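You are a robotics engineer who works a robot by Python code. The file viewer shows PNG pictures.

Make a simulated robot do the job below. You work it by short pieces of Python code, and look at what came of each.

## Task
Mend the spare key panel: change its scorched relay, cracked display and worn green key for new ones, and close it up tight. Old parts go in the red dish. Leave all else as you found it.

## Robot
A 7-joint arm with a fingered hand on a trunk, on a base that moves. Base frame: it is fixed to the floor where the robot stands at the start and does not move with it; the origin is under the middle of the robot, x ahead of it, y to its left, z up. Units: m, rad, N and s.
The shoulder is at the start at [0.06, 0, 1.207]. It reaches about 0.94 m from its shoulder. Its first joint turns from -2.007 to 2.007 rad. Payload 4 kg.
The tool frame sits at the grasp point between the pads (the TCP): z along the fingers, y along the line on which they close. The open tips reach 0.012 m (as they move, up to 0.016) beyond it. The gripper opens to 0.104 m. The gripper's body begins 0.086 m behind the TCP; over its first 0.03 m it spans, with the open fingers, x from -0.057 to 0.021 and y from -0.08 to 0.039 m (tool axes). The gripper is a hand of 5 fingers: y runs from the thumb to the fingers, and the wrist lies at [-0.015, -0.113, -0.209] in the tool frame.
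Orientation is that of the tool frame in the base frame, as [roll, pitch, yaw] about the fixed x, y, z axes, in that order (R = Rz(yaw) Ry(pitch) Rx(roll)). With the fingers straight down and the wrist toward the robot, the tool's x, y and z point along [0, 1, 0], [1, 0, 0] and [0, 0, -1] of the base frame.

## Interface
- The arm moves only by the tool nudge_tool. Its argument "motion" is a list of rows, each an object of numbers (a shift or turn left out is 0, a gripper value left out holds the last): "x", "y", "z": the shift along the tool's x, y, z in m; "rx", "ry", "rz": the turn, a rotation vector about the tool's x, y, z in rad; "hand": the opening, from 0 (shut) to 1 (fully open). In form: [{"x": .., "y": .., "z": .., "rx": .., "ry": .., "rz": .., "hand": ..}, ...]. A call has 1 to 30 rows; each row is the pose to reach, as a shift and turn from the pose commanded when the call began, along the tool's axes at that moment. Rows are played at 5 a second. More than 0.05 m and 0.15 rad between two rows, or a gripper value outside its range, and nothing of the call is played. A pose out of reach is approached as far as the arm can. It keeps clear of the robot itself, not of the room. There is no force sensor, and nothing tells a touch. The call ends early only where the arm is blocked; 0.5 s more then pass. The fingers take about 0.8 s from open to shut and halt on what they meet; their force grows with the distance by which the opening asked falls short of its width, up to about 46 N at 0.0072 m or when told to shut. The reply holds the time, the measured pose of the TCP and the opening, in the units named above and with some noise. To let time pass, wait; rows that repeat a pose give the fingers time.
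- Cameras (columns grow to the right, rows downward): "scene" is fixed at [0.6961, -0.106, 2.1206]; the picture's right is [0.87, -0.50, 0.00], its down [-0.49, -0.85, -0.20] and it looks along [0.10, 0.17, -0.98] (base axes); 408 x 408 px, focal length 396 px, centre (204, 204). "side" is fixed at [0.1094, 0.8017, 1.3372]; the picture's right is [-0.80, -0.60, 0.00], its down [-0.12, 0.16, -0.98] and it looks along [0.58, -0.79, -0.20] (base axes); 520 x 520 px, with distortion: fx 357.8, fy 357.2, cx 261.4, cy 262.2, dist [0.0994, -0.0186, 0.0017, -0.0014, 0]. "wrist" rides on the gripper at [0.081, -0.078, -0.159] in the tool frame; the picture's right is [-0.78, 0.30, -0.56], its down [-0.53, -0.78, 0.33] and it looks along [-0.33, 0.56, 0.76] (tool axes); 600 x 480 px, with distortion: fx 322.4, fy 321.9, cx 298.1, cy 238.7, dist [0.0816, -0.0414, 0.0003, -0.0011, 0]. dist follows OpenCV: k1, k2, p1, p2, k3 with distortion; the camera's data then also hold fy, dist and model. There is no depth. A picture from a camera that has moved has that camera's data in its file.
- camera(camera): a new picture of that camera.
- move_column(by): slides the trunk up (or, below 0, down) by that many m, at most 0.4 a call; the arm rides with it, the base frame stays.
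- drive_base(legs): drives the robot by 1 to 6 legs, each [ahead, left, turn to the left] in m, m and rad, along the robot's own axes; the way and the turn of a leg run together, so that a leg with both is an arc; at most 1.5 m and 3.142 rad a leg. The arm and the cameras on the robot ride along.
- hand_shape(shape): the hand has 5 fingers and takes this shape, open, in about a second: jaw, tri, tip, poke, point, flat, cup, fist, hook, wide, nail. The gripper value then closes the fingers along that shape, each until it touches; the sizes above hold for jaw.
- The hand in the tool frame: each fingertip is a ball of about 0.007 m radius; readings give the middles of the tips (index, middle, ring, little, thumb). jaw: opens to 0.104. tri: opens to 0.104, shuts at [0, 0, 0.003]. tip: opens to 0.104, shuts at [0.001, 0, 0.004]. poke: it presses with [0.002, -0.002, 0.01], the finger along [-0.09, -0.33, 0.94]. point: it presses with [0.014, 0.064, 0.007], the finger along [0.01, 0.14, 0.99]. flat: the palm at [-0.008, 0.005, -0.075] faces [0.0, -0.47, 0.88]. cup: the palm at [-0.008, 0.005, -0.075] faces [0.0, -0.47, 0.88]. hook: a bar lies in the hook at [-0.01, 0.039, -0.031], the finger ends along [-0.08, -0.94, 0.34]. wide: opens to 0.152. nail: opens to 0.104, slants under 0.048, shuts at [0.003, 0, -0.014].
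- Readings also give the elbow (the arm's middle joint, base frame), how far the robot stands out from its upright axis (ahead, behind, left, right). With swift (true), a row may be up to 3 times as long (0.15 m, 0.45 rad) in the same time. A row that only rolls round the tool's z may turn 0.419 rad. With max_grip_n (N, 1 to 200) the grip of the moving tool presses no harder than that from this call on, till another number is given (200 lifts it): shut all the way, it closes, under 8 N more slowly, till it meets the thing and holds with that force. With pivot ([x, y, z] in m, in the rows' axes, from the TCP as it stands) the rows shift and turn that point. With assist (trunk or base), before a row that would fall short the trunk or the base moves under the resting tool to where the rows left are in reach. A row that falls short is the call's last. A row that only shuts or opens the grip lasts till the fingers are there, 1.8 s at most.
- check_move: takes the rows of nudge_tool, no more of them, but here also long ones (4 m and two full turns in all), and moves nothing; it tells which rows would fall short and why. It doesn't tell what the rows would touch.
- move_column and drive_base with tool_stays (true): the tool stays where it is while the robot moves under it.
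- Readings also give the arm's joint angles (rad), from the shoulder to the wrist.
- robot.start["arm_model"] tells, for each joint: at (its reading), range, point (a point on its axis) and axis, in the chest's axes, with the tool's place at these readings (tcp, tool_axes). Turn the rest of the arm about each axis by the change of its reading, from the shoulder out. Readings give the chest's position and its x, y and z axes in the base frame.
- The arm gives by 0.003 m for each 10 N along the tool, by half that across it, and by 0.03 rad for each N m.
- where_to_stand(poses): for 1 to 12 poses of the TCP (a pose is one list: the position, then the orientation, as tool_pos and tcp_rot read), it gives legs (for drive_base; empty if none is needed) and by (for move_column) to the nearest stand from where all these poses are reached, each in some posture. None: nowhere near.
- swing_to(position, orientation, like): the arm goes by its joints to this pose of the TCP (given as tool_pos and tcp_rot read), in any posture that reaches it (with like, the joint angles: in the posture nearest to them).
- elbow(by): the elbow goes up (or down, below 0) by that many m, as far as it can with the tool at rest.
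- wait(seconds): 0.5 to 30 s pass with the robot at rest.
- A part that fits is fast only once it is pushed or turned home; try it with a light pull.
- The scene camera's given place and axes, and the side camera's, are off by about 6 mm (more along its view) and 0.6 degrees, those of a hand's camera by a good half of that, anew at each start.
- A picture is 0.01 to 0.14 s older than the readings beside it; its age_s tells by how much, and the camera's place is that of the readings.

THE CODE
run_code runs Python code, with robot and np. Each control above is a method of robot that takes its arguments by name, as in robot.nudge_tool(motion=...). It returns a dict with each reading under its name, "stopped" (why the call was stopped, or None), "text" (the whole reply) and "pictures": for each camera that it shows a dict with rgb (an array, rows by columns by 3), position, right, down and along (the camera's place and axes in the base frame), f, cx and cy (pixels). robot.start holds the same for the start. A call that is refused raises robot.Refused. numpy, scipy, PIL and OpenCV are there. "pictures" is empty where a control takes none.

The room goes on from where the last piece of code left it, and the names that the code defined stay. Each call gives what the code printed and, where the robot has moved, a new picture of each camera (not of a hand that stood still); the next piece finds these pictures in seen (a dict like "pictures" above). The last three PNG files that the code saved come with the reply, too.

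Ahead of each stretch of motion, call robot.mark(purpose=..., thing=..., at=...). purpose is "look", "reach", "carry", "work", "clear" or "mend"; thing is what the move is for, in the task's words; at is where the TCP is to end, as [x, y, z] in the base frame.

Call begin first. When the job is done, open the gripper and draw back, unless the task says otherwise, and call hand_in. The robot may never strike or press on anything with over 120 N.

Request:
begin()

```text
The code runs in /workdir/runs/start0.
clock: 0.0
tool_pos: [0.2571, -0.233, 1.2428]
tcp_rot: [3.139, 0.0, 1.571]
finger_gap: 0.1037
shape: jaw
fingertips: [[0.0064, 0.0579, 0.0023], [-0.0108, 0.0586, 0.0032], [-0.0283, 0.0593, 0.0001], [-0.0434, 0.0564, -0.0189], [0.0, -0.0592, 0.0026]]
joint angles: [0.853, -0.232, -0.333, 2.07, 0.588, 1.101, -1.408]
elbow: [0.008, 0.0588, 1.5442]
trunk travel left (down, up): [-0.787, 0.203]
robot x, y, heading: [0.0002, 0.0011, -0.005]
stands out: [0.332, 0.276, 0.276, 0.295]
chest position: [0.0006, -0.0004, 1.2065]
chest axes: [[1.0, 0.0, -0.0001], [0.0, 1.0, -0.0003], [0.0001, 0.0003, 1.0]]
at 0 s; pictures: scene, wrist, side
```

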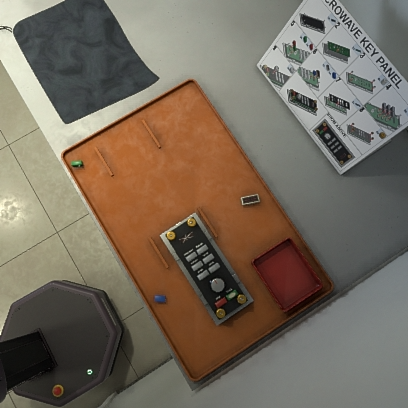

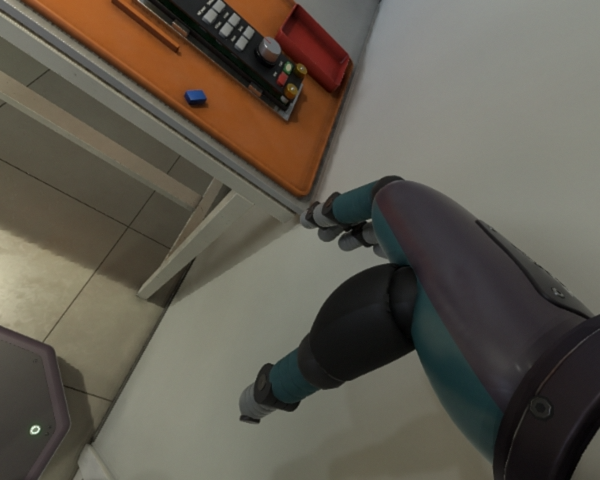

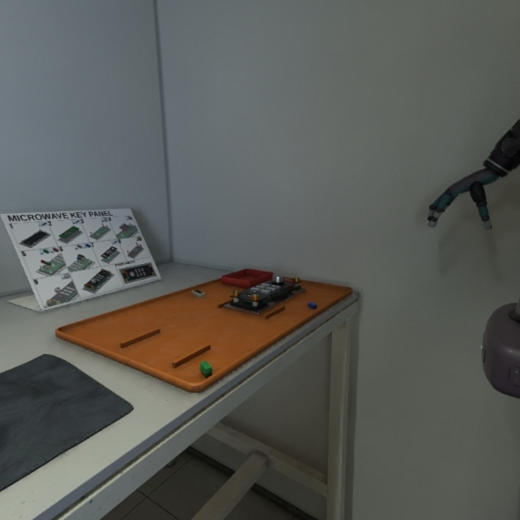

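```python
from PIL import Image
import cv2, json
print(robot.start.keys())
for k,v in robot.start.items():
    if k not in ('pictures',): print(k, v)
P=robot.start['pictures']
for k,v in P.items():
    print(k,{a:(b if a!='rgb' else b.shape) for a,b in v.items()})
def crop(img,box,s,name):
    im=Image.fromarray(img).crop(box); im=im.resize((int(im.width*s),int(im.height*s)),Image.LANCZOS); im.save(name)
crop(P['scene']['rgb'],(250,0,408,180),6,'a.png')
crop(P['side']['rgb'],(0,200,180,320),6,'b.png')
crop(P['scene']['rgb'],(130,170,340,360),5,'c.png')
```

```text
dict_keys(['stopped', 'text', 'clock', 'tool_pos', 'tcp_rot', 'finger_gap', 'shape', 'fingertips', 'joint angles', 'elbow', 'trunk travel left (down, up)', 'robot x, y, heading', 'stands out', 'chest position', 'chest axes', 'pictures', 'arm_model'])
stopped None
text clock: 0.0
tool_pos: [0.2571, -0.233, 1.2428]
tcp_rot: [3.139, 0.0, 1.571]
finger_gap: 0.1037
shape: jaw
fingertips: [[0.0064, 0.0579, 0.0023], [-0.0108, 0.0586, 0.0032], [-0.0283, 0.0593, 0.0001], [-0.0434, 0.0564, -0.0189], [0.0, -0.0592, 0.0026]]
joint angles: [0.853, -0.232, -0.333, 2.07, 0.588, 1.101, -1.408]
elbow: [0.008, 0.0588, 1.5442]
trunk travel left (down, up): [-0.787, 0.203]
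robot x, y, heading: [0.0002, 0.0011, -0.005]
stands out: [0.332, 0.276, 0.276, 0.295]
chest position: [0.0006, -0.0004, 1.2065]
chest axes: [[1.0, 0.0, -0.0001], [0.0, 1.0, -0.0003], [0.0001, 0.0003, 1.0]]
clock 0.0
tool_pos [0.2571, -0.233, 1.2428]
tcp_rot [3.139, 0.0, 1.571]
finger_gap 0.1037
shape jaw
fingertips [[0.0064, 0.0579, 0.0023], [-0.0108, 0.0586, 0.0032], [-0.0283, 0.0593, 0.0001], [-0.0434, 0.0564, -0.0189], [0.0, -0.0592, 0.0026]]
joint angles [0.853, -0.232, -0.333, 2.07, 0.588, 1.101, -1.408]
elbow [0.008, 0.0588, 1.5442]
trunk travel left (down, up) [-0.787, 0.203]
robot x, y, heading [0.0002, 0.0011, -0.005]
stands out [0.332, 0.276, 0.276, 0.295]
chest position [0.0006, -0.0004, 1.2065]
chest axes [[1.0, 0.0, -0.0001], [0.0, 1.0, -0.0003], [0.0001, 0.0003, 1.0]]
arm_model {'at': [0.85364, -0.23178, -0.33249, 2.06944, 0.58748, 1.10113, -1.40831], 'range': [[-1.95477, 1.95477], [-0.31416, 2.70526], [-2.56563, 2.56563], [0.03491, 2.6529], [-2.86234, 2.86234], [-2.00713, 2.00713], [-3.00197, 3.00197]], 'point': [[0.0599, -0.0003, -0.0999], [0.0599, -0.0003, 0.0001], [0.044, 0.0178, 0.1023], [0.007, 0.0602, 0.3408], [0.0504, -0.0384, 0.31], [0.1425, -0.2478, 0.2445], [0.1846, -0.2478, 0.1886]], 'axis': [[0.0001, 0.0003, -1.0], [0.7537, 0.6573, 0.0003], [-0.1511, 0.1729, 0.9733], [0.9212, 0.3818, 0.0752], [0.3872, -0.88, -0.2749], [0.7883, 0.1613, 0.5938], [0.6017, 0.0, -0.7987]], 'slides': [False, False, False, False, False, False, False], 'tcp': [0.256, -0.2328, 0.0353], 'tool_axes': [[0.0003, 1.0, 0.0002], [1.0, -0.0003, -0.0001], [-0.0001, 0.0002, -1.0]]}
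scene {'position': array([ 0.6961, -0.106 ,  2.1206]), 'right': array([ 0.8661, -0.4998,  0.    ]), 'down': array([-0.4898, -0.8487, -0.1996]), 'along': array([ 0.0998,  0.1729, -0.9799]), 'f': 396.2, 'cx': 204.0, 'cy': 204.0, 'age_s': 0.045, 'rgb': (408, 408, 3)}
wrist {'position': array([ 0.1781, -0.1527,  1.4024]), 'right': array([ 0.2948, -0.7766,  0.5567]), 'down': array([-0.7776, -0.5336, -0.3326]), 'along': array([ 0.5553, -0.3348, -0.7612]), 'f': 322.4, 'cx': 298.1, 'cy': 238.7, 'fy': 321.9, 'dist': array([ 0.0816, -0.0414,  0.0003, -0.0011,  0.    ]), 'model': 'radial', 'age_s': 0.036, 'rgb': (480, 600, 3)}
side {'position': array([0.1094, 0.8017, 1.3372]), 'right': array([-0.8033, -0.5955,  0.    ]), 'down': array([-0.1169,  0.1578, -0.9805]), 'along': array([ 0.5839, -0.7877, -0.1964]), 'f': 357.8, 'cx': 261.4, 'cy': 262.2, 'fy': 357.2, 'dist': array([ 0.0994, -0.0186,  0.0017, -0.0014,  0.    ]), 'model': 'radial', 'age_s': 0.101, 'rgb': (520, 520, 3)}
at 0 s; pictures: a.png, b.png, c.png
```

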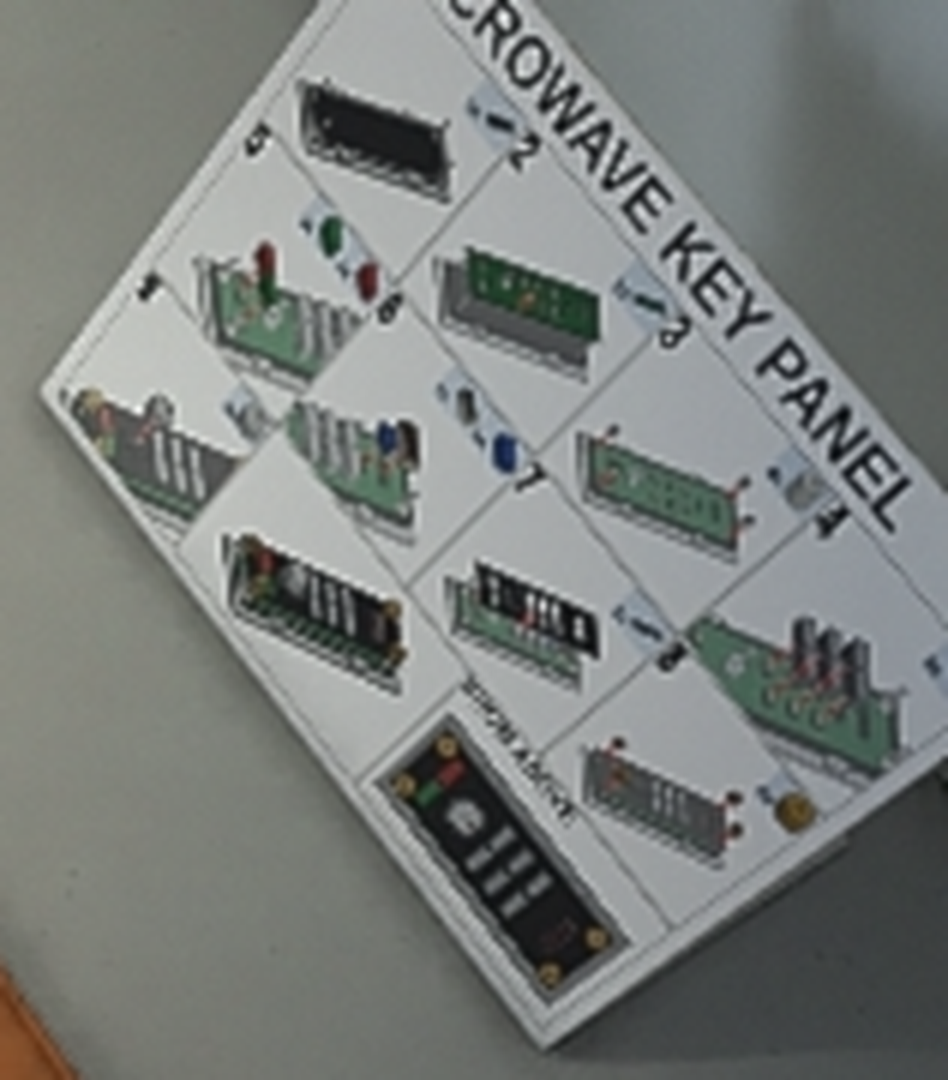

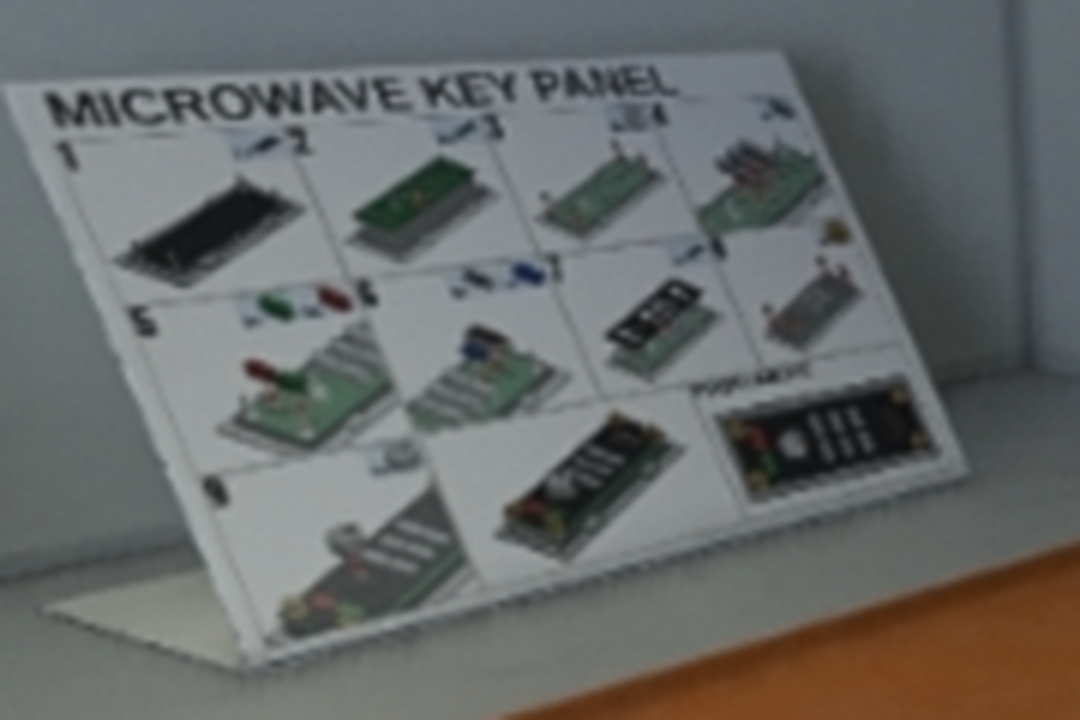

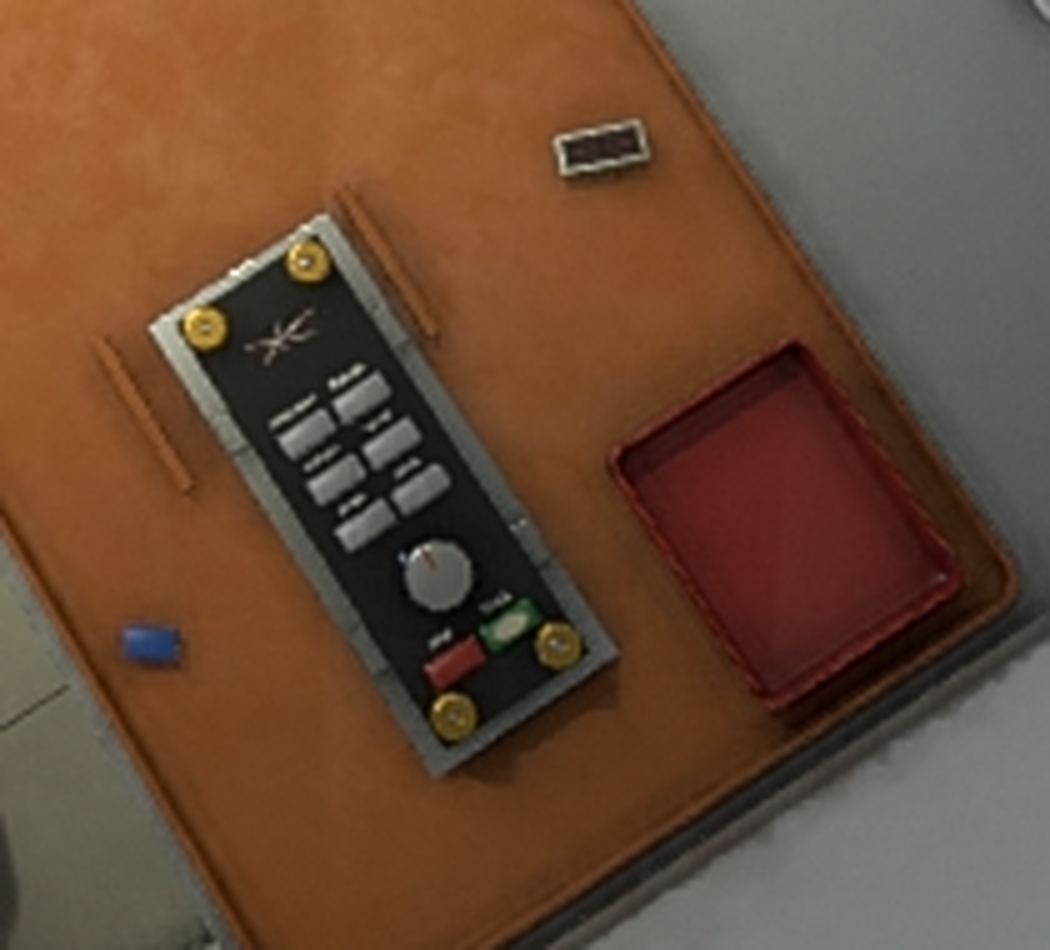

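```python
from scipy.spatial.transform import Rotation as Rot
def avg(cam,n=12):
    ims=[]
    for i in range(n):
        r=robot.camera(camera=cam); p=r['pictures'][cam]; ims.append(p['rgb'].astype(np.float32))
    q=dict(p); q['rgb']=np.clip(np.mean(ims,0),0,255).astype(np.uint8); q['f32']=np.mean(ims,0)
    return q
def Kd(p):
    K=np.array([[p['f'],0,p['cx']],[0,p.get('fy',p['f']),p['cy']],[0,0,1.]])
    return K,np.array(p.get('dist',np.zeros(5)),float)
def Rc(p): return np.array([p['right'],p['down'],p['along']],float).T
def ray(p,uv):
    K,d=Kd(p); n=cv2.undistortPoints(np.array([[uv]],float),K,d)[0,0]
    v=Rc(p)@np.array([n[0],n[1],1.]); return v/np.linalg.norm(v)
def onz(p,uv,z):
    v=ray(p,uv); o=np.array(p['position']); return o+v*(z-o[2])/v[2]
def proj(p,X):
    K,d=Kd(p); X=np.atleast_2d(np.array(X,float)); c=(X-p['position'])@Rc(p)
    return cv2.projectPoints(c,np.zeros(3),np.zeros(3),K,d)[0][:,0]
def tri(obs):
    A=np.zeros((3,3));b=np.zeros(3)
    for p,uv in obs:
        v=ray(p,uv);M=np.eye(3)-np.outer(v,v);A+=M;b+=M@np.array(p['position'])
    X=np.linalg.solve(A,b)
    return X,[np.round(proj(p,X)[0]-uv,1) for p,uv in obs]
S0=avg('scene');D0=avg('side');W0=avg('wrist')
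print(robot.camera(camera='scene')['text'])
crop(D0['rgb'],(180,255,360,335),6,'a.png')
crop(W0['rgb'],(130,0,370,140),5,'b.png')
crop(S0['rgb'],(50,70,260,260),5,'c.png')
```

```text
taken
at 0 s; pictures: a.png, b.png, c.png
```

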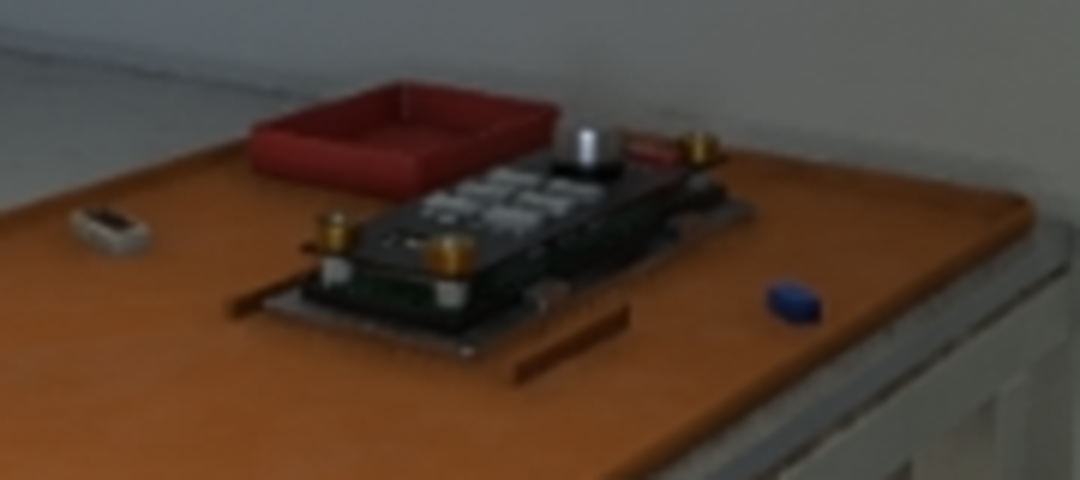

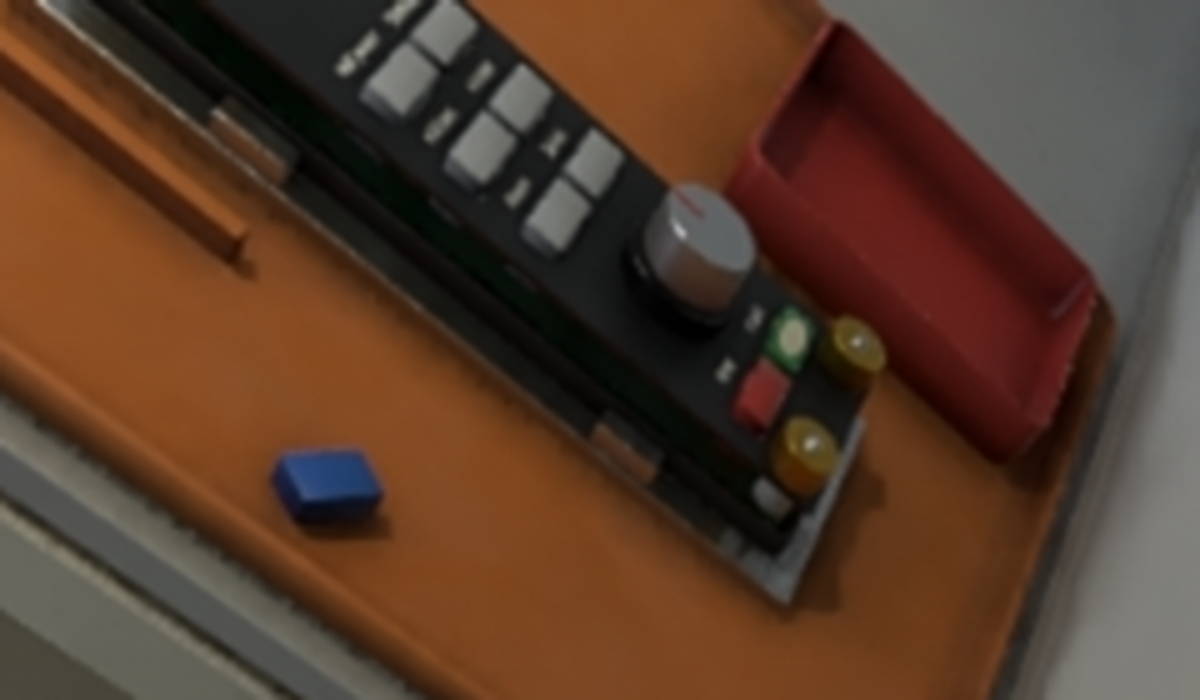

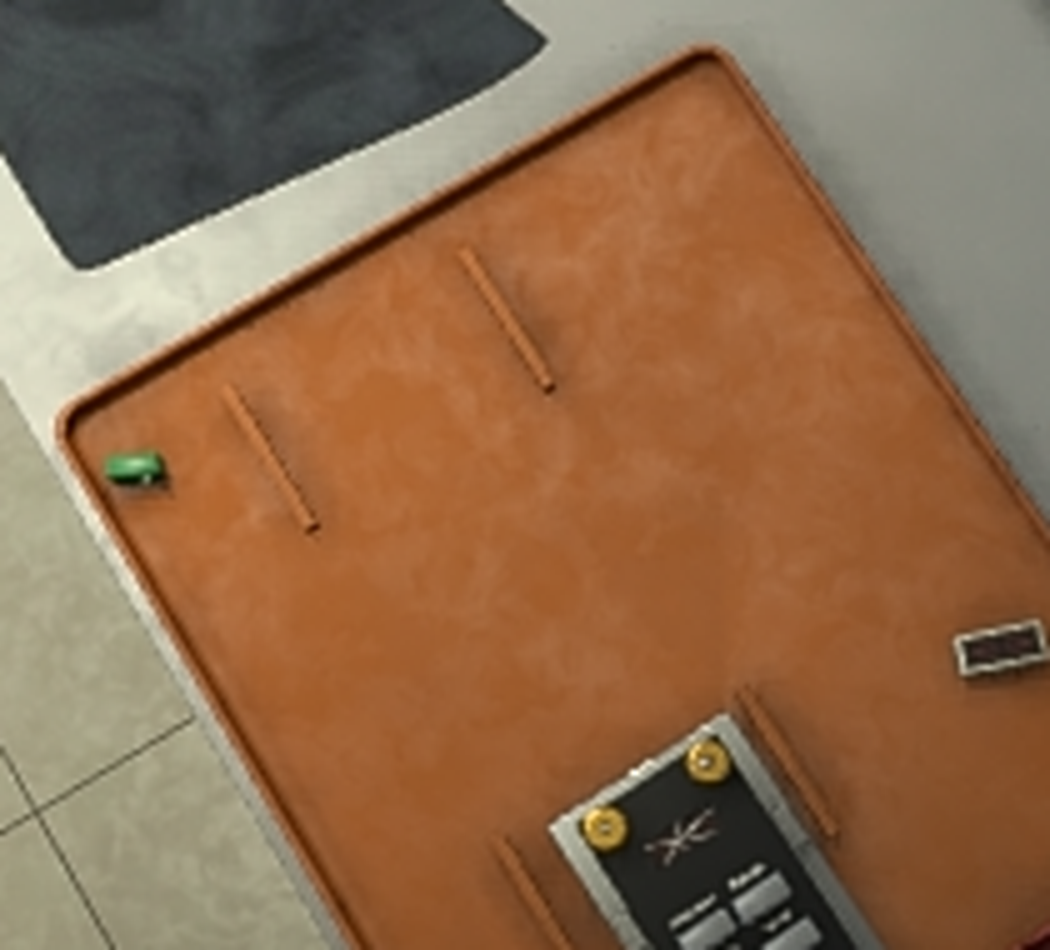

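```python
def uc(x,y,box,s): return np.array([box[0]+(x+.5)/s-.5, box[1]+(y+.5)/s-.5])
s=lambda x,y:(S0,uc(x,y,(130,170),5)); d=lambda x,y:(D0,uc(x,y,(180,255),6)); w=lambda x,y:(W0,uc(x,y,(130,0),5))
np.set_printoptions(precision=4,suppress=True,linewidth=150)
F={'nutA':[s(205,328),d(450,243)],'nutB':[s(308,261),d(338,220)],'nutC':[s(453,716),d(701,138),w(812,445)],'nutD':[s(557,645),w(860,342)],
'knob':[s(438,575),d(586,130),w(705,228)],'relay':[s(150,643),d(793,293),w(330,475)],'disp':[s(602,149),d(108,218)],
'basecorner':[s(150,328),d(470,352)],'basecorner2':[s(440,778),d(755,208),w(787,602)],'rail':[s(190,490),d(627,305),w(238,238)],
'key':[(S0,uc(135,467,(50,70),5)),(D0,np.array([206,365.]))]}
for k,v in F.items(): print(k,*tri(v))
for n,uv in dict(c1=(62,154),c2=(192,80),c3=(334,287),c4=(194,382)).items(): print(n,onz(S0,uv,0.95))
crop(D0['rgb'],(100,310,240,400),7,'a.png')
print(robot.start['arm_model'])
```

```text
nutA [0.685  0.0535 1.0561] [array([ 0.3, -0.6]), array([0.7, 0.1])]
nutB [0.7504 0.0569 1.0567] [array([ 0.1, -0.3]), array([0.3, 0. ])]
nutC [ 0.6979 -0.1919  1.0521] [array([0.9, 0.7]), array([1. , 0.9]), array([-0.5, -3.3])]
nutD [ 0.7625 -0.1891  1.0492] [array([0.6, 1.1]), array([-1.5, -1.3])]
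knob [ 0.7283 -0.125   1.0653] [array([1.1, 0.3]), array([1.3, 0.9]), array([-0.7, -3.5])]
relay [ 0.5766 -0.0792  1.0163] [array([1.3, 0.2]), array([1.7, 0.9]), array([-1.3, -3.8])]
disp [0.9286 0.0351 1.0225] [array([ 0.1, -0.5]), array([0.5, 0.1])]
basecorner [0.6577 0.0748 1.0158] [array([ 0.3, -0.6]), array([0.6, 0. ])]
basecorner2 [ 0.6765 -0.2179  1.0105] [array([ 0.9, -0. ]), array([1.3, 0.8]), array([-0.2, -2.5])]
rail [ 0.6339 -0.0189  1.0147] [array([1.1, 0.7]), array([1.1, 1. ]), array([-1.5, -4. ])]
key [0.5502 0.375  1.0261] [array([ 0. , -0.1]), array([0.1, 0. ])]
c1 [0.5136 0.457  0.95  ]
c2 [0.9856 0.4728 0.95  ]
c3 [ 1.0185 -0.2995  0.95  ]
c4 [ 0.5406 -0.3203  0.95  ]
{'at': [0.85364, -0.23178, -0.33249, 2.06944, 0.58748, 1.10113, -1.40831], 'range': [[-1.95477, 1.95477], [-0.31416, 2.70526], [-2.56563, 2.56563], [0.03491, 2.6529], [-2.86234, 2.86234], [-2.00713, 2.00713], [-3.00197, 3.00197]], 'point': [[0.0599, -0.0003, -0.0999], [0.0599, -0.0003, 0.0001], [0.044, 0.0178, 0.1023], [0.007, 0.0602, 0.3408], [0.0504, -0.0384, 0.31], [0.1425, -0.2478, 0.2445], [0.1846, -0.2478, 0.1886]], 'axis': [[0.0001, 0.0003, -1.0], [0.7537, 0.6573, 0.0003], [-0.1511, 0.1729, 0.9733], [0.9212, 0.3818, 0.0752], [0.3872, -0.88, -0.2749], [0.7883, 0.1613, 0.5938], [0.6017, 0.0, -0.7987]], 'slides': [False, False, False, False, False, False, False], 'tcp': [0.256, -0.2328, 0.0353], 'tool_axes': [[0.0003, 1.0, 0.0002], [1.0, -0.0003, -0.0001], [-0.0001, 0.0002, -1.0]]}
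at 0 s; pictures: a.png
```

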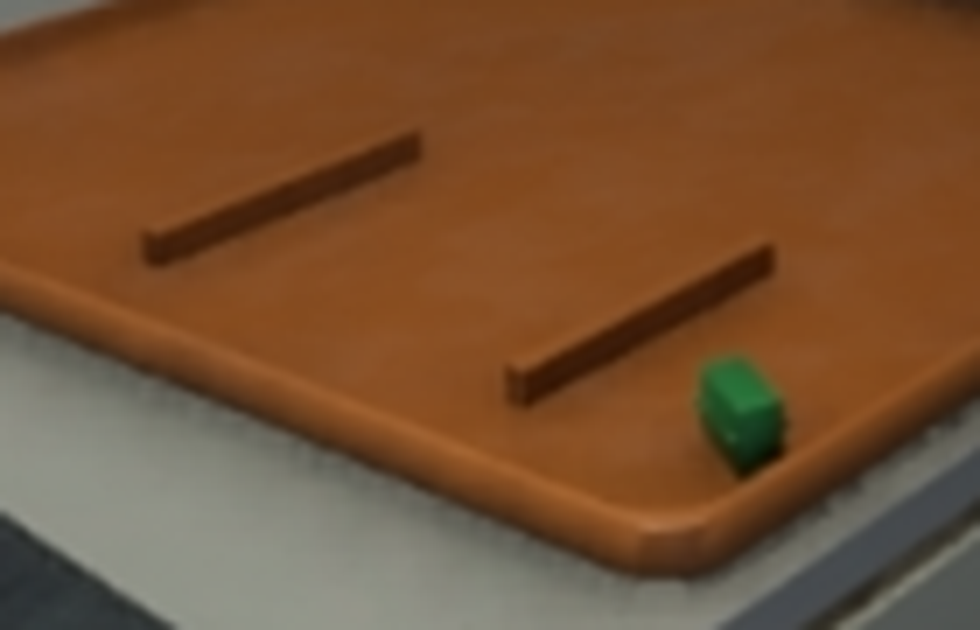

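```python
import time,os
print(os.cpu_count())
AM=robot.start['arm_model']
q0=np.array(AM['at']);PT=np.array(AM['point']);AX=np.array(AM['axis']);AX/=np.linalg.norm(AX,axis=1)[:,None];RG=np.array(AM['range'])
T0=np.eye(4);T0[:3,:3]=np.array(AM['tool_axes']).T;T0[:3,3]=AM['tcp']
def rv(v): return cv2.Rodrigues(np.array(v,float))[0]
def fk(q,allp=False):
    T=np.eye(4);pts=[];axs=[]
    for i in range(7):
        pts.append(T[:3,:3]@PT[i]+T[:3,3]);axs.append(T[:3,:3]@AX[i])
        R=rv(AX[i]*(q[i]-q0[i]));M=np.eye(4);M[:3,:3]=R;M[:3,3]=PT[i]-R@PT[i];T=T@M
    T=T@T0
    return (T,np.array(pts),np.array(axs)) if allp else T
print(fk(np.zeros(7),True))
# wall / floor line, table edge
for uv in [(92,443),(130,372),(166,308)]: print('wall-floor',onz(W0,uv,0))
for uv in [(110,378),(130,366),(160,349),(80,398)]: print('wall-floor scene',onz(S0,uv,0))
for uv in [(195,391),(340,291),(400,255),(0,62),(58,160),(120,268)]: print('table',onz(S0,uv,1.0))
for n,uv in dict(c1=(62,154),c2=(192,80),c3=(334,287),c4=(194,382),d1=(252,262),d2=(288,238),d3=(322,286),d4=(285,312),r1a=(96,147),r1b=(112,175),r2a=(143,120),r2b=(159,147),r3a=(151,238),r3b=(167,268),r4a=(199,208),r4b=(217,237)).items(): print(n,onz(S0,uv,1.03 if n[0]=='d' else 1.015))
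crop(S0['rgb'],(0,250,260,408),4,'a.png')
```

```text
2
(array([[ 0.0002, -0.7987,  0.6017,  0.095 ],
       [ 1.    ,  0.    , -0.0004,  0.0143],
       [ 0.0003,  0.6017,  0.7987,  0.9355],
       [ 0.    ,  0.    ,  0.    ,  1.    ]]), array([[ 0.0599, -0.0003, -0.0999],
       [ 0.0599, -0.0003,  0.0001],
       [ 0.0599, -0.0004,  0.1051],
       [ 0.0598, -0.0004,  0.3502],
       [ 0.0598, -0.0004,  0.4622],
       [ 0.0598, -0.0006,  0.7001],
       [ 0.0598, -0.0006,  0.7701]]), array([[ 0.0001,  0.0003, -1.    ],
       [-0.    ,  1.    ,  0.0003],
       [-0.0002, -0.0003,  1.    ],
       [ 0.    ,  1.    ,  0.0003],
       [-0.0002, -0.0003,  1.    ],
       [ 0.0001,  1.    ,  0.0003],
       [-0.0001, -0.0003,  1.    ]]))
wall-floor [ 0.0704 -0.3498  0.    ]
wall-floor [ 0.2888 -0.3388  0.    ]
wall-floor [ 0.5391 -0.3318  0.    ]
wall-floor scene [ 0.0589 -0.2674  0.    ]
wall-floor scene [ 0.1722 -0.2674  0.    ]
wall-floor scene [ 0.3424 -0.2715  0.    ]
wall-floor scene [-0.1129 -0.2757  0.    ]
table [ 0.5385 -0.3317  1.    ]
table [ 1.013  -0.3085  1.    ]
table [ 1.2145 -0.3106  1.    ]
table [0.4856 0.8    1.    ]
table [0.5031 0.4221 1.    ]
table [0.5157 0.051  1.    ]
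c1 [0.5238 0.4257 1.015 ]
c2 [0.9695 0.4407 1.015 ]
c3 [ 1.0006 -0.2888  1.015 ]
c4 [ 0.5492 -0.3084  1.015 ]
d1 [ 0.8399 -0.1189  1.03  ]
d2 [ 0.9601 -0.1124  1.03  ]
d3 [ 0.9699 -0.2679  1.03  ]
d4 [ 0.8473 -0.2754  1.03  ]
r1a [0.6196 0.3952 1.015 ]
r1b [0.6211 0.2961 1.015 ]
r2a [0.779  0.4008 1.015 ]
r2b [0.7797 0.3029 1.015 ]
r3a [0.6317 0.0791 1.015 ]
r3b [ 0.6303 -0.0159  1.015 ]
r4a [0.7906 0.0861 1.015 ]
r4b [ 0.7931 -0.0108  1.015 ]
at 0 s; pictures: a.png
```

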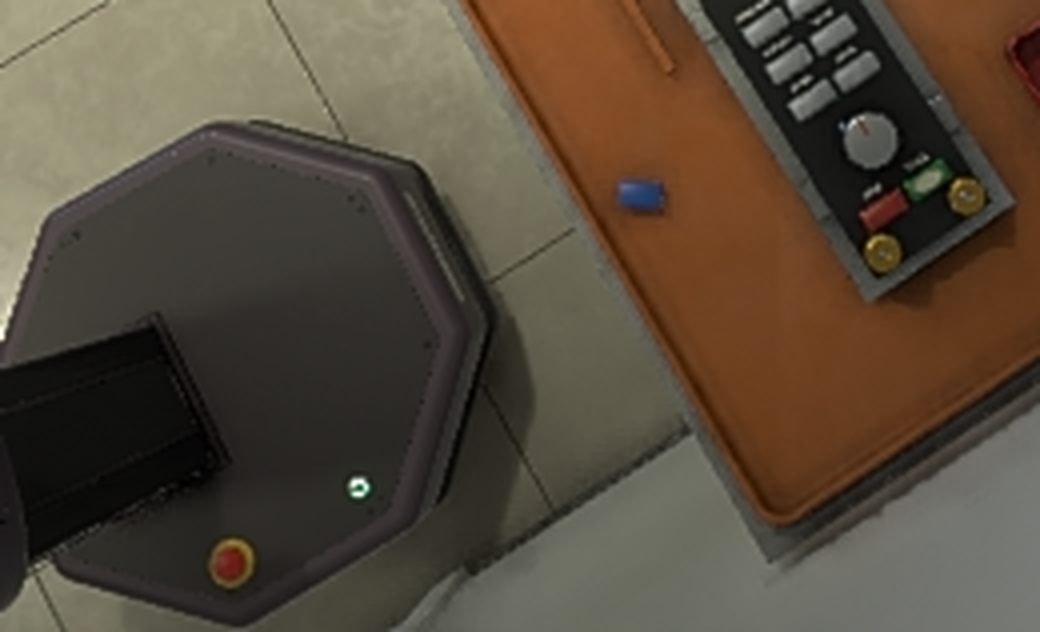

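```python
def Rpsi(psi): return Rot.from_euler('xyz',[np.pi,0,psi]).as_matrix()
def jac(q):
    T,p,a=fk(q,True); J=np.zeros((6,7))
    for i in range(7): J[:3,i]=np.cross(a[i],T[:3,3]-p[i]);J[3:,i]=a[i]
    return T,J
def ik(q,pos,R,qn=None,it=60):
    q=q.copy()
    for k in range(it):
        T,J=jac(q);e=np.r_[pos-T[:3,3],Rot.from_matrix(R@T[:3,:3].T).as_rotvec()]
        Ji=J.T@np.linalg.inv(J@J.T+1e-5*np.eye(6));dq=Ji@e
        if qn is not None and k<it-5:
            dq+=(np.eye(7)-Ji@J)@np.array([0,0,-q[2]*0.3,0,0,0,0])
        if np.abs(dq).max()>0.2:dq*=0.2/np.abs(dq).max()
        q=np.clip(q+dq,RG[:,0],RG[:,1])
        if np.linalg.norm(e)<1e-5 and qn is None:break
    return q,np.linalg.norm(e)
nuts=dict(A=[.685,.0535,1.05],B=[.75,.057,1.05],C=[.698,-.192,1.05],D=[.7625,-.189,1.05])
for ch in [(0.17,0.05,1.207),(0.17,0.05,1.35),(0.10,0.05,1.30),(0.17,0.15,1.30)]:
    print('chest',ch)
    for n in 'AD':
        q=np.array([0.2,0.5,0,1.6,0.5,0.8,0.])
        p=np.array(nuts[n])-ch
        q,e=ik(q,p,Rpsi(0),qn=1)
        qs={0:(q,e)}
        for sg in (1,-1):
            qq=q
            for a in range(10,151,10):
                qq,e=ik(qq,p,Rpsi(np.radians(sg*a)),qn=1,it=20);qs[sg*a]=(qq,e)
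        for a in range(-150,151,30): print(n,a,np.round(qs[a][0],2),round(qs[a][1],4))
```

```text
chest (0.17, 0.05, 1.207)
A -150 [-0.38  0.96 -0.9   1.41  1.03  1.74  3.  ] 0.5307
A -120 [-0.32  0.96 -0.7   1.27  0.68  1.78  3.  ] 0.2516
A -90 [-0.18  0.88 -0.25  1.23  0.16  1.7   3.  ] 0.065
A -60 [-0.14  0.82 -0.    1.32 -0.23  1.61  2.81] 0.0
A -30 [-0.22  0.72 -0.    1.49 -0.47  1.41  2.5 ] 0.0
A 0 [-0.26  0.6  -0.    1.71 -0.7   1.13  2.24] 0.0
A 30 [-0.24  0.48  0.    1.92 -0.95  0.79  2.  ] 0.0
A 60 [-0.14  0.39 -0.    2.07 -1.23  0.4   1.75] 0.0
A 90 [ 0.2   0.37  0.19  2.11 -1.11  0.05  1.05] 0.0
A 120 [ 0.82  0.55  0.78  2.01  0.19  0.22 -0.92] 0.0
A 150 [ 0.25  0.53  0.01  1.83  0.91  0.81 -1.95] 0.0
D -150 [ 0.41  1.28 -0.38  0.44  0.68  2.01  3.  ] 0.6685
D -120 [ 0.41  1.51 -0.01  0.03  0.07  2.01  3.  ] 0.3502
D -90 [ 0.33  1.29 -0.01  0.4  -0.22  2.01  2.76] 0.0477
D -60 [ 0.26  1.1  -0.    0.78 -0.45  1.73  2.39] 0.0
D -30 [ 0.23  0.92 -0.    1.12 -0.63  1.36  2.08] 0.0
D 0 [ 0.24  0.77 -0.    1.4  -0.79  0.96  1.8 ] 0.0
D 30 [ 0.31  0.67  0.01  1.6  -0.89  0.55  1.44] 0.0
D 60 [ 0.52  0.63  0.13  1.66 -0.54  0.24  0.57] 0.0
D 90 [ 0.71  0.69  0.24  1.58  0.51  0.38 -1.  ] 0.0
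D 120 [ 0.61  0.79  0.01  1.37  0.8   0.85 -1.64] 0.0
D 150 [ 0.62  0.94  0.    1.08  0.68  1.26 -1.92] 0.0
chest (0.17, 0.05, 1.35)
A -150 [-0.28  1.19 -0.72  1.39  1.11  1.51  3.  ] 0.4255
A -120 [-0.27  1.21 -0.61  1.24  0.77  1.56  3.  ] 0.1901
A -90 [-0.16  1.14 -0.23  1.21  0.2   1.47  3.  ] 0.0523
A -60 [-0.13  1.09 -0.    1.3  -0.24  1.37  2.87] 0.0
A -30 [-0.22  1.01  0.    1.47 -0.5   1.18  2.63] 0.0
A 0 [-0.27  0.92 -0.01  1.69 -0.82  0.91  2.47] 0.0
A 30 [-0.25  0.85 -0.01  1.9  -1.31  0.63  2.47] 0.0
A 60 [-0.13  0.8   0.    2.05 -2.12  0.45  2.72] 0.0
A 90 [ 0.26  0.81  0.26  2.08 -2.86  0.39  2.72] 0.0214
A 120 [ 0.76  0.98  0.68  1.99 -2.86  0.12  1.89] 0.0031
A 150 [ 0.44  0.9   0.25  1.81 -2.13 -0.52  0.88] 0.0
D -150 [ 0.43  1.51 -0.33  0.39  0.64  1.84  3.  ] 0.6216
D -120 [ 0.42  1.79 -0.04  0.03  0.11  2.01  3.  ] 0.2628
D -90 [ 0.33  1.53  0.    0.34 -0.21  1.88  2.81] 0.0
D -60 [ 0.26  1.34  0.    0.74 -0.44  1.55  2.48] 0.0
D -30 [ 0.23  1.18  0.    1.09 -0.67  1.18  2.23] 0.0
D 0 [ 0.23  1.05 -0.01  1.38 -0.94  0.8   2.05] 0.0
D 30 [ 0.3   0.97 -0.01  1.57 -1.36  0.42  1.98] 0.0
D 60 [ 0.5   0.95  0.09  1.64 -2.26  0.14  2.28] 0.0
D 90 [ 0.85  1.03  0.43  1.56 -2.73 -0.09  2.02] 0.0
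D 120 [ 0.63  1.06  0.03  1.35 -2.16 -0.68  1.23] 0.0
D 150 [ 0.61  1.19 -0.    1.06 -2.4  -1.09  1.06] 0.0
chest (0.1, 0.05, 1.3)
A -150 [-0.22  1.22 -0.75  1.09  1.11  1.68  3.  ] 0.6157
A -120 [-0.19  1.26 -0.61  0.89  0.77  1.78  3.  ] 0.3354
A -90 [-0.12  1.23 -0.24  0.83  0.21  1.75  3.  ] 0.0823
A -60 [-0.12  1.16 -0.    0.96 -0.24  1.63  2.8 ] 0.0
A -30 [-0.19  1.05 -0.    1.18 -0.48  1.39  2.49] 0.0
A 0 [-0.23  0.93 -0.    1.45 -0.73  1.07  2.26] 0.0
A 30 [-0.21  0.82 -0.    1.68 -1.05  0.72  2.1 ] 0.0
A 60 [-0.12  0.75 -0.01  1.84 -1.54  0.36  2.08] 0.0
A 90 [ 0.17  0.74  0.18  1.88 -2.58  0.14  2.48] 0.0
A 120 [ 0.56  0.86  0.54  1.78 -2.68 -0.12  1.88] 0.0
A 150 [ 0.22  0.87  0.01  1.58 -2.16 -0.75  1.12] 0.0
D -150 [0.46 1.89 0.08 0.03 0.47 2.01 3.  ] 0.8306
D -120 [0.36 1.98 0.1  0.03 0.06 2.01 3.  ] 0.4233
D -90 [ 0.29  1.96  0.05  0.03 -0.3   2.01  2.65] 0.312
D -60 [ 0.24  1.63  0.02  0.03 -0.49  2.    2.27] 0.3709
D -30 [ 0.2   1.3  -0.    0.67 -0.61  1.44  2.06] 0.0
D 0 [ 0.21  1.1  -0.    1.07 -0.79  0.98  1.82] 0.0
D 30 [ 0.27  0.99  0.    1.31 -0.95  0.55  1.53] 0.0
D 60 [ 0.44  0.95  0.1   1.4  -0.81  0.21  0.87] 0.0
D 90 [ 0.72  1.02  0.39  1.32  0.04  0.28 -0.64] 0.0
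D 120 [ 0.55  1.1   0.02  1.09  0.8   0.79 -1.6 ] 0.0
D 150 [ 0.55  1.28  0.    0.7   0.68  1.26 -1.85] 0.0
chest (0.17, 0.15, 1.3)
A -150 [-0.08  1.14 -0.74  1.3   0.96  1.64  3.  ] 0.367
A -120 [-0.03  1.11 -0.5   1.19  0.54  1.62  3.  ] 0.1377
A -90 [ 0.12  1.04 -0.04  1.21 -0.05  1.53  3.  ] 0.0101
A -60 [ 0.05  0.97 -0.    1.34 -0.34  1.4   2.73] 0.0
A -30 [-0.02  0.88 -0.    1.55 -0.6   1.16  2.48] 0.0
A 0 [-0.04  0.78 -0.01  1.77 -0.91  0.86  2.32] 0.0
A 30 [ 0.01  0.69 -0.01  1.97 -1.38  0.55  2.28] 0.0
A 60 [ 0.17  0.65  0.02  2.08 -2.26  0.3   2.58] 0.0
A 90 [ 0.73  0.72  0.49  2.06 -2.86  0.18  2.41] 0.0068
A 120 [ 0.92  0.83  0.61  1.92 -2.51 -0.2   1.46] 0.0
A 150 [ 0.46  0.81  0.    1.71 -2.2  -0.84  0.91] 0.0
D -150 [0.62 1.82 0.06 0.03 0.33 2.01 3.  ] 0.673
D -120 [ 0.54  1.76  0.06  0.03 -0.07  2.01  3.  ] 0.3566
D -90 [ 0.46  1.77  0.02  0.03 -0.36  2.01  2.53] 0.0816
D -60 [ 0.41  1.39 -0.    0.48 -0.51  1.68  2.26] 0.0
D -30 [ 0.38  1.16 -0.    0.95 -0.69  1.23  2.02] 0.0
D 0 [ 0.41  1.01 -0.01  1.26 -0.88  0.8   1.77] 0.0
D 30 [ 0.5   0.93  0.01  1.44 -1.04  0.38  1.46] 0.0
D 60 [ 0.77  0.93  0.25  1.47 -0.73  0.15  0.53] 0.0
D 90 [ 0.92  1.01  0.35  1.33  0.4   0.38 -1.14] 0.0
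D 120 [ 0.75  1.11  0.01  1.07  0.79  0.93 -1.75] 0.0
D 150 [ 0.74  1.3   0.    0.66  0.64  1.38 -1.98] 0.0
at 0 s; pictures: none, as the robot has not moved
```

```python
def sweep(ch,p,angs,show=30):
    q=np.array([0.2,0.5,0,1.6,-0.7,1.0,2.])
    p=np.array(p)-ch
    q,e=ik(q,p,Rpsi(0),qn=1)
    qs={0:(q,e)}
    for sg in (1,-1):
        qq=q
        for a in range(10,151,10):
            qq,e=ik(qq,p,Rpsi(np.radians(sg*a)),qn=1,it=20);qs[sg*a]=(qq,e)
    for a in angs: print('   ',a,np.round(qs[a][0],2),round(qs[a][1],4))
for ch in [(0.23,0.06,1.207),(0.23,0.06,1.10)]:
    print('chest',ch)
    for n in 'ABCD':
        print(n);sweep(np.array(ch),nuts[n],[-80,-60,0,60,80,100,120])
    for n,p,a in [('disp',[.93,.035,1.02],[-20]),('key',[.55,.375,1.02],[-30]),('relay',[.577,-.08,1.02],[-30]),('dish',[.9,-.19,1.04],[0,30]),('rails',[.7,.35,1.02],[0,90])]:
        print(n);sweep(np.array(ch),p,a)
```

```text
chest (0.23, 0.06, 1.207)
A
    -80 [-0.1   0.71 -0.07  1.52 -0.04  1.56  3.  ] 0.0177
    -60 [-0.13  0.68 -0.    1.58 -0.23  1.5   2.84] 0.0
    0 [-0.28  0.47  0.    1.93 -0.72  1.07  2.31] 0.0
    60 [-0.13  0.26 -0.    2.27 -1.38  0.38  1.92] 0.0
    80 [ 0.01  0.24  0.    2.3  -1.9   0.11  2.04] 0.0
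    100 [ 0.78  0.32  0.7   2.28 -2.76  0.    2.41] 0.0
    120 [ 0.56  0.32  0.35  2.2  -2.   -0.36  1.33] 0.0
B
    -80 [-0.09  0.87 -0.05  1.23 -0.04  1.69  3.  ] 0.0141
    -60 [-0.12  0.83 -0.    1.3  -0.24  1.62  2.8 ] 0.0
    0 [-0.24  0.61  0.    1.7  -0.7   1.13  2.22] 0.0
    60 [-0.12  0.4  -0.    2.06 -1.22  0.39  1.73] 0.0
    80 [ 0.    0.37  0.01  2.1  -1.28  0.12  1.42] 0.0
    100 [ 0.6   0.45  0.58  2.07 -0.67  0.08  0.33] 0.0
    120 [ 0.8   0.55  0.74  1.99  0.29  0.24 -1.02] 0.0
C
    -80 [ 0.4   0.84 -0.    1.27 -0.33  1.59  2.66] 0.0
    -60 [ 0.35  0.77 -0.    1.41 -0.48  1.43  2.45] 0.0
    0 [ 0.34  0.52 -0.    1.86 -0.94  0.78  1.93] 0.0
    60 [ 0.84  0.43  0.28  2.03 -0.81  0.08  0.69] 0.0
    80 [ 1.27  0.55  0.69  1.97 -0.05  0.16 -0.53] 0.0
    100 [ 0.87  0.52  0.13  1.86  0.94  0.56 -1.71] 0.0
    120 [ 0.79  0.59  0.    1.73  0.88  0.86 -1.92] 0.0
D
    -80 [ 0.35  1.01 -0.    0.95 -0.31  1.75  2.65] 0.0
    -60 [ 0.31  0.92 -0.    1.12 -0.46  1.57  2.42] 0.0
    0 [ 0.29  0.65 -0.    1.63 -0.86  0.87  1.86] 0.0
    60 [ 0.66  0.53  0.19  1.84 -0.63  0.15  0.59] 0.0
    80 [ 0.96  0.6   0.47  1.8   0.08  0.21 -0.54] 0.0
    100 [ 0.73  0.61  0.09  1.69  0.87  0.55 -1.53] 0.0
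    120 [ 0.7   0.69  0.    1.55  0.85  0.85 -1.78] 0.0
disp
    -20 [-0.13  1.25 -0.    0.58 -0.56  1.64  2.11] 0.0
key
    -30 [-1.01  0.8  -0.09  1.47 -0.01  1.52  3.  ] 0.0215
relay
    -30 [ 0.1   0.43 -0.    2.15 -0.71  1.    2.52] 0.0
dish
    0 [ 0.22  1.    0.    1.01 -0.72  1.09  1.68] 0.0
    30 [ 0.29  0.86  0.01  1.26 -0.76  0.66  1.29] 0.0
rails
    0 [-0.8   0.9   0.    1.26 -0.44  1.48  2.52] 0.0
    90 [-0.75  0.56 -0.    1.91 -1.21  0.45  1.82] 0.0
chest (0.23, 0.06, 1.1)
A
    -80 [-0.08  0.55 -0.04  1.43 -0.06  1.8   3.  ] 0.0139
    -60 [-0.13  0.51 -0.    1.49 -0.24  1.74  2.78] 0.0
    0 [-0.28  0.27  0.    1.83 -0.64  1.3   2.11] 0.0
    60 [-0.13 -0.   -0.    2.15 -0.73  0.58  1.19] 0.0
    80 [-0.   -0.04 -0.01  2.18 -0.29  0.37  0.41] 0.0
    100 [ 0.13 -0.01 -0.01  2.16  0.48  0.41 -0.7 ] 0.0
    120 [ 0.24  0.06 -0.    2.09  0.77  0.65 -1.31] 0.0
B
    -80 [-0.07  0.74 -0.03  1.13 -0.06  1.92  3.  ] 0.0084
    -60 [-0.12  0.69 -0.    1.2  -0.25  1.85  2.74] 0.0
    0 [-0.24  0.43  0.    1.61 -0.64  1.34  2.05] 0.0
    60 [-0.11  0.17  0.    1.96 -0.71  0.59  1.16] 0.0
    80 [ 0.    0.14  0.01  1.99 -0.3   0.38  0.42] 0.0
    100 [ 0.12  0.16  0.02  1.97  0.42  0.41 -0.61] 0.0
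    120 [ 0.2   0.22  0.01  1.89  0.72  0.64 -1.23] 0.0
C
    -80 [ 0.4   0.71 -0.    1.17 -0.34  1.81  2.58] 0.0
    -60 [ 0.35  0.62 -0.    1.31 -0.48  1.65  2.34] 0.0
    0 [ 0.34  0.33 -0.    1.76 -0.76  0.97  1.65] 0.0
    60 [ 0.63  0.2   0.03  1.93  0.11  0.38 -0.17] 0.0
    80 [ 0.71  0.24  0.01  1.87  0.62  0.54 -0.98] 0.0
    100 [ 0.77  0.32  0.    1.77  0.75  0.79 -1.41] 0.0
    120 [ 0.79  0.41  0.    1.63  0.74  1.04 -1.68] 0.0
D
    -80 [ 0.35  0.9  -0.    0.83 -0.33  1.96  2.57] 0.0
    -60 [ 0.31  0.8  -0.    1.01 -0.47  1.77  2.32] 0.0
    0 [ 0.29  0.48  0.    1.54 -0.73  1.05  1.64] 0.0
    60 [ 0.54  0.34  0.04  1.75 -0.06  0.41  0.06] 0.0
    80 [ 0.62  0.37  0.03  1.7   0.49  0.52 -0.78] 0.0
    100 [ 0.67  0.44  0.01  1.6   0.69  0.76 -1.27] 0.0
    120 [ 0.7   0.53  0.    1.46  0.72  1.03 -1.56] 0.0
disp
    -20 [-0.13  1.16 -0.    0.44 -0.58  1.83  1.98] 0.0
key
    -30 [-0.99  0.63 -0.07  1.4  -0.03  1.76  3.  ] 0.0214
relay
    -30 [ 0.1   0.16 -0.    2.07 -0.61  1.27  2.29] 0.0
dish
    0 [ 0.22  0.88  0.    0.91 -0.66  1.26  1.52] 0.0
    30 [ 0.29  0.72  0.01  1.18 -0.6   0.84  1.08] 0.0
rails
    0 [-0.8   0.75  0.    1.19 -0.44  1.68  2.43] 0.0
    90 [-0.75  0.34  0.    1.84 -0.8   0.61  1.34] 0.0
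at 0 s; pictures: none, as the robot has not moved
```

```python
L=[robot.camera(camera='wrist') for i in range(20)]
print(L[0].keys())
ps=np.array([l['pictures']['wrist']['position'] for l in L]);print(ps.mean(0),ps.std(0));print(ps[:5])
Rs=Rot.from_matrix([Rc(l['pictures']['wrist']) for l in L]);m=Rs.mean();print((Rs*m.inv()).as_rotvec().std(0))
print([l['pictures']['wrist']['age_s'] for l in L])
print(np.std([l['pictures']['wrist']['rgb'].astype(float) for l in L],axis=0).mean())
Rt=Rot.from_euler('xyz',robot.start['tcp_rot']).as_matrix();pw=robot.start['pictures']['wrist']
print(Rt.T@(pw['position']-robot.start['tool_pos']), Rt.T@Rc(pw))
print(robot.check_move(motion=[dict(z=0.05)])['text'])
print([a for a in dir(robot) if not a.startswith('_')])
```

```text
dict_keys(['stopped', 'text', 'taken', 'pictures'])
[ 0.1781 -0.1527  1.4024] [0. 0. 0.]
[[ 0.1781 -0.1527  1.4024]
 [ 0.1781 -0.1527  1.4024]
 [ 0.1781 -0.1527  1.4024]
 [ 0.1781 -0.1527  1.4024]
 [ 0.1781 -0.1527  1.4024]]
[0. 0. 0.]
[0.036, 0.036, 0.036, 0.036, 0.036, 0.036, 0.036, 0.036, 0.036, 0.036, 0.036, 0.036, 0.036, 0.036, 0.036, 0.036, 0.036, 0.036, 0.036, 0.036]
4.593780083959836
[ 0.0803 -0.0786 -0.1598] [[-0.7767 -0.5334 -0.3349]
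 [ 0.2961 -0.7786  0.5533]
 [-0.5559  0.3306  0.7626]]
every row is in reach
fingertips at the last pose, as now bent (base frame): [[0.314, -0.226, 1.189], [0.315, -0.243, 1.188], [0.315, -0.26, 1.192], [0.313, -0.275, 1.211], [0.197, -0.232, 1.19]]
['Refused', 'start']
at 0 s; pictures: scene, wrist, side
```

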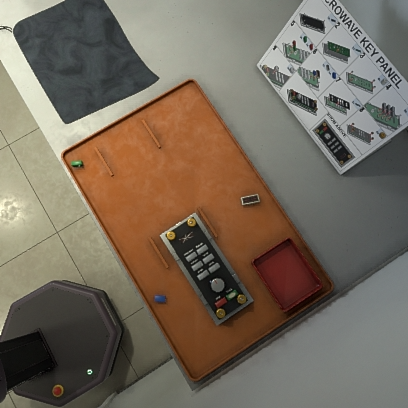

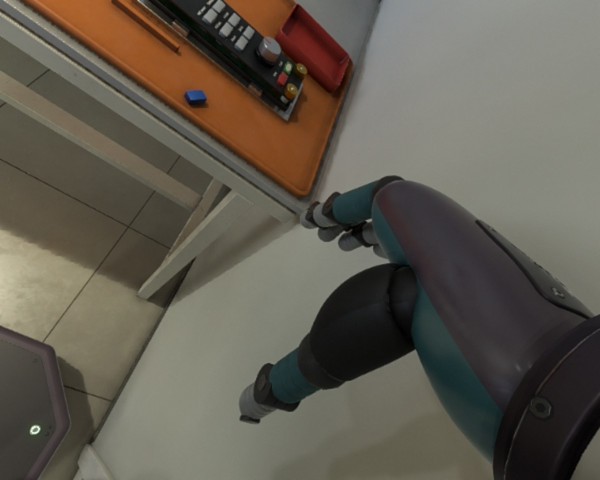

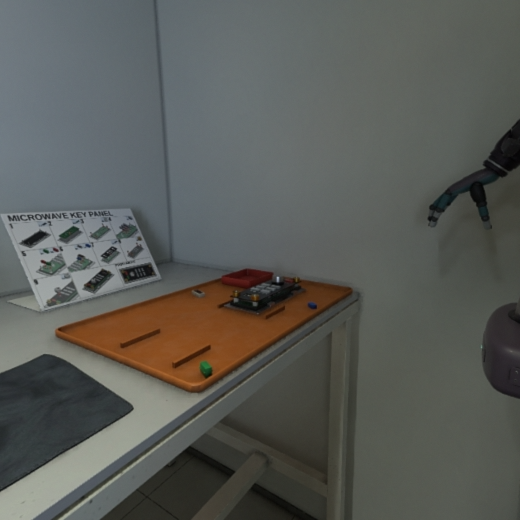

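```python
LOG=[];VIEWS={}
def rec(r,show=True):
    global last
    last=r;LOG.append({k:v for k,v in r.items() if k not in('pictures','text')})
    if show: print('t',r['clock'],'pos',r['tool_pos'],'rot',r['tcp_rot'],'gap',r['finger_gap'],'q',r['joint angles'],'stop',r['stopped'])
    return r
def look(name,n=10,cam='wrist'):
    p=avg(cam,n);p['st']=LOG[-1] if LOG else None;VIEWS[name]=p;return p
W0['st']={k:v for k,v in robot.start.items() if k not in('pictures','text')};VIEWS['w0']=W0
robot.mark(purpose='reach',thing='knob of the key panel',at=[0.728,-0.125,1.06])
r=rec(robot.drive_base(legs=[[0.23,0.10,0.0]]));print(r['text'])
look('w1')
r=rec(robot.move_column(by=-0.09));print(r['text'])
look('w2')
```

```text
t 2.2 pos [0.4905, -0.1309, 1.2415] rot [3.139, 0.0, 1.571] gap 0.1037 q [0.853, -0.232, -0.332, 2.07, 0.586, 1.1, -1.408] stop None
clock: 2.2
tool_pos: [0.4905, -0.1309, 1.2415]
tcp_rot: [3.139, 0.0, 1.571]
finger_gap: 0.1037
shape: jaw
fingertips: [[0.0064, 0.0579, 0.0023], [-0.0108, 0.0586, 0.0032], [-0.0283, 0.0593, 0.0001], [-0.0434, 0.0564, -0.0189], [0.0, -0.0592, 0.0026]]
joint angles: [0.853, -0.232, -0.332, 2.07, 0.586, 1.1, -1.408]
elbow: [0.2424, 0.1601, 1.5483]
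trunk travel left (down, up): [-0.787, 0.203]
robot x, y, heading: [0.2318, 0.1028, -0.001]
stands out: [0.333, 0.276, 0.276, 0.294]
chest position: [0.2333, 0.1007, 1.2055]
chest axes: [[1.0, 0.0, -0.0003], [0.0, 1.0, -0.0003], [0.0003, 0.0003, 1.0]]
t 3.9 pos [0.4892, -0.1297, 1.1524] rot [3.139, 0.0, 1.571] gap 0.1037 q [0.857, -0.234, -0.328, 2.07, 0.588, 1.101, -1.407] stop None
clock: 3.9
tool_pos: [0.4892, -0.1297, 1.1524]
tcp_rot: [3.139, 0.0, 1.571]
finger_gap: 0.1037
shape: jaw
fingertips: [[0.0064, 0.0579, 0.0023], [-0.0108, 0.0586, 0.0032], [-0.0283, 0.0593, 0.0001], [-0.0434, 0.0564, -0.0189], [0.0, -0.0592, 0.0026]]
joint angles: [0.857, -0.234, -0.328, 2.07, 0.588, 1.101, -1.407]
elbow: [0.242, 0.1628, 1.4591]
trunk travel left (down, up): [-0.697, 0.293]
robot x, y, heading: [0.2321, 0.1029, -0.001]
stands out: [0.333, 0.276, 0.276, 0.294]
chest position: [0.2326, 0.1011, 1.1163]
chest axes: [[1.0, 0.0, -0.0001], [0.0, 1.0, -0.0003], [0.0001, 0.0003, 1.0]]
at 4 s; pictures: scene, wrist, side
```

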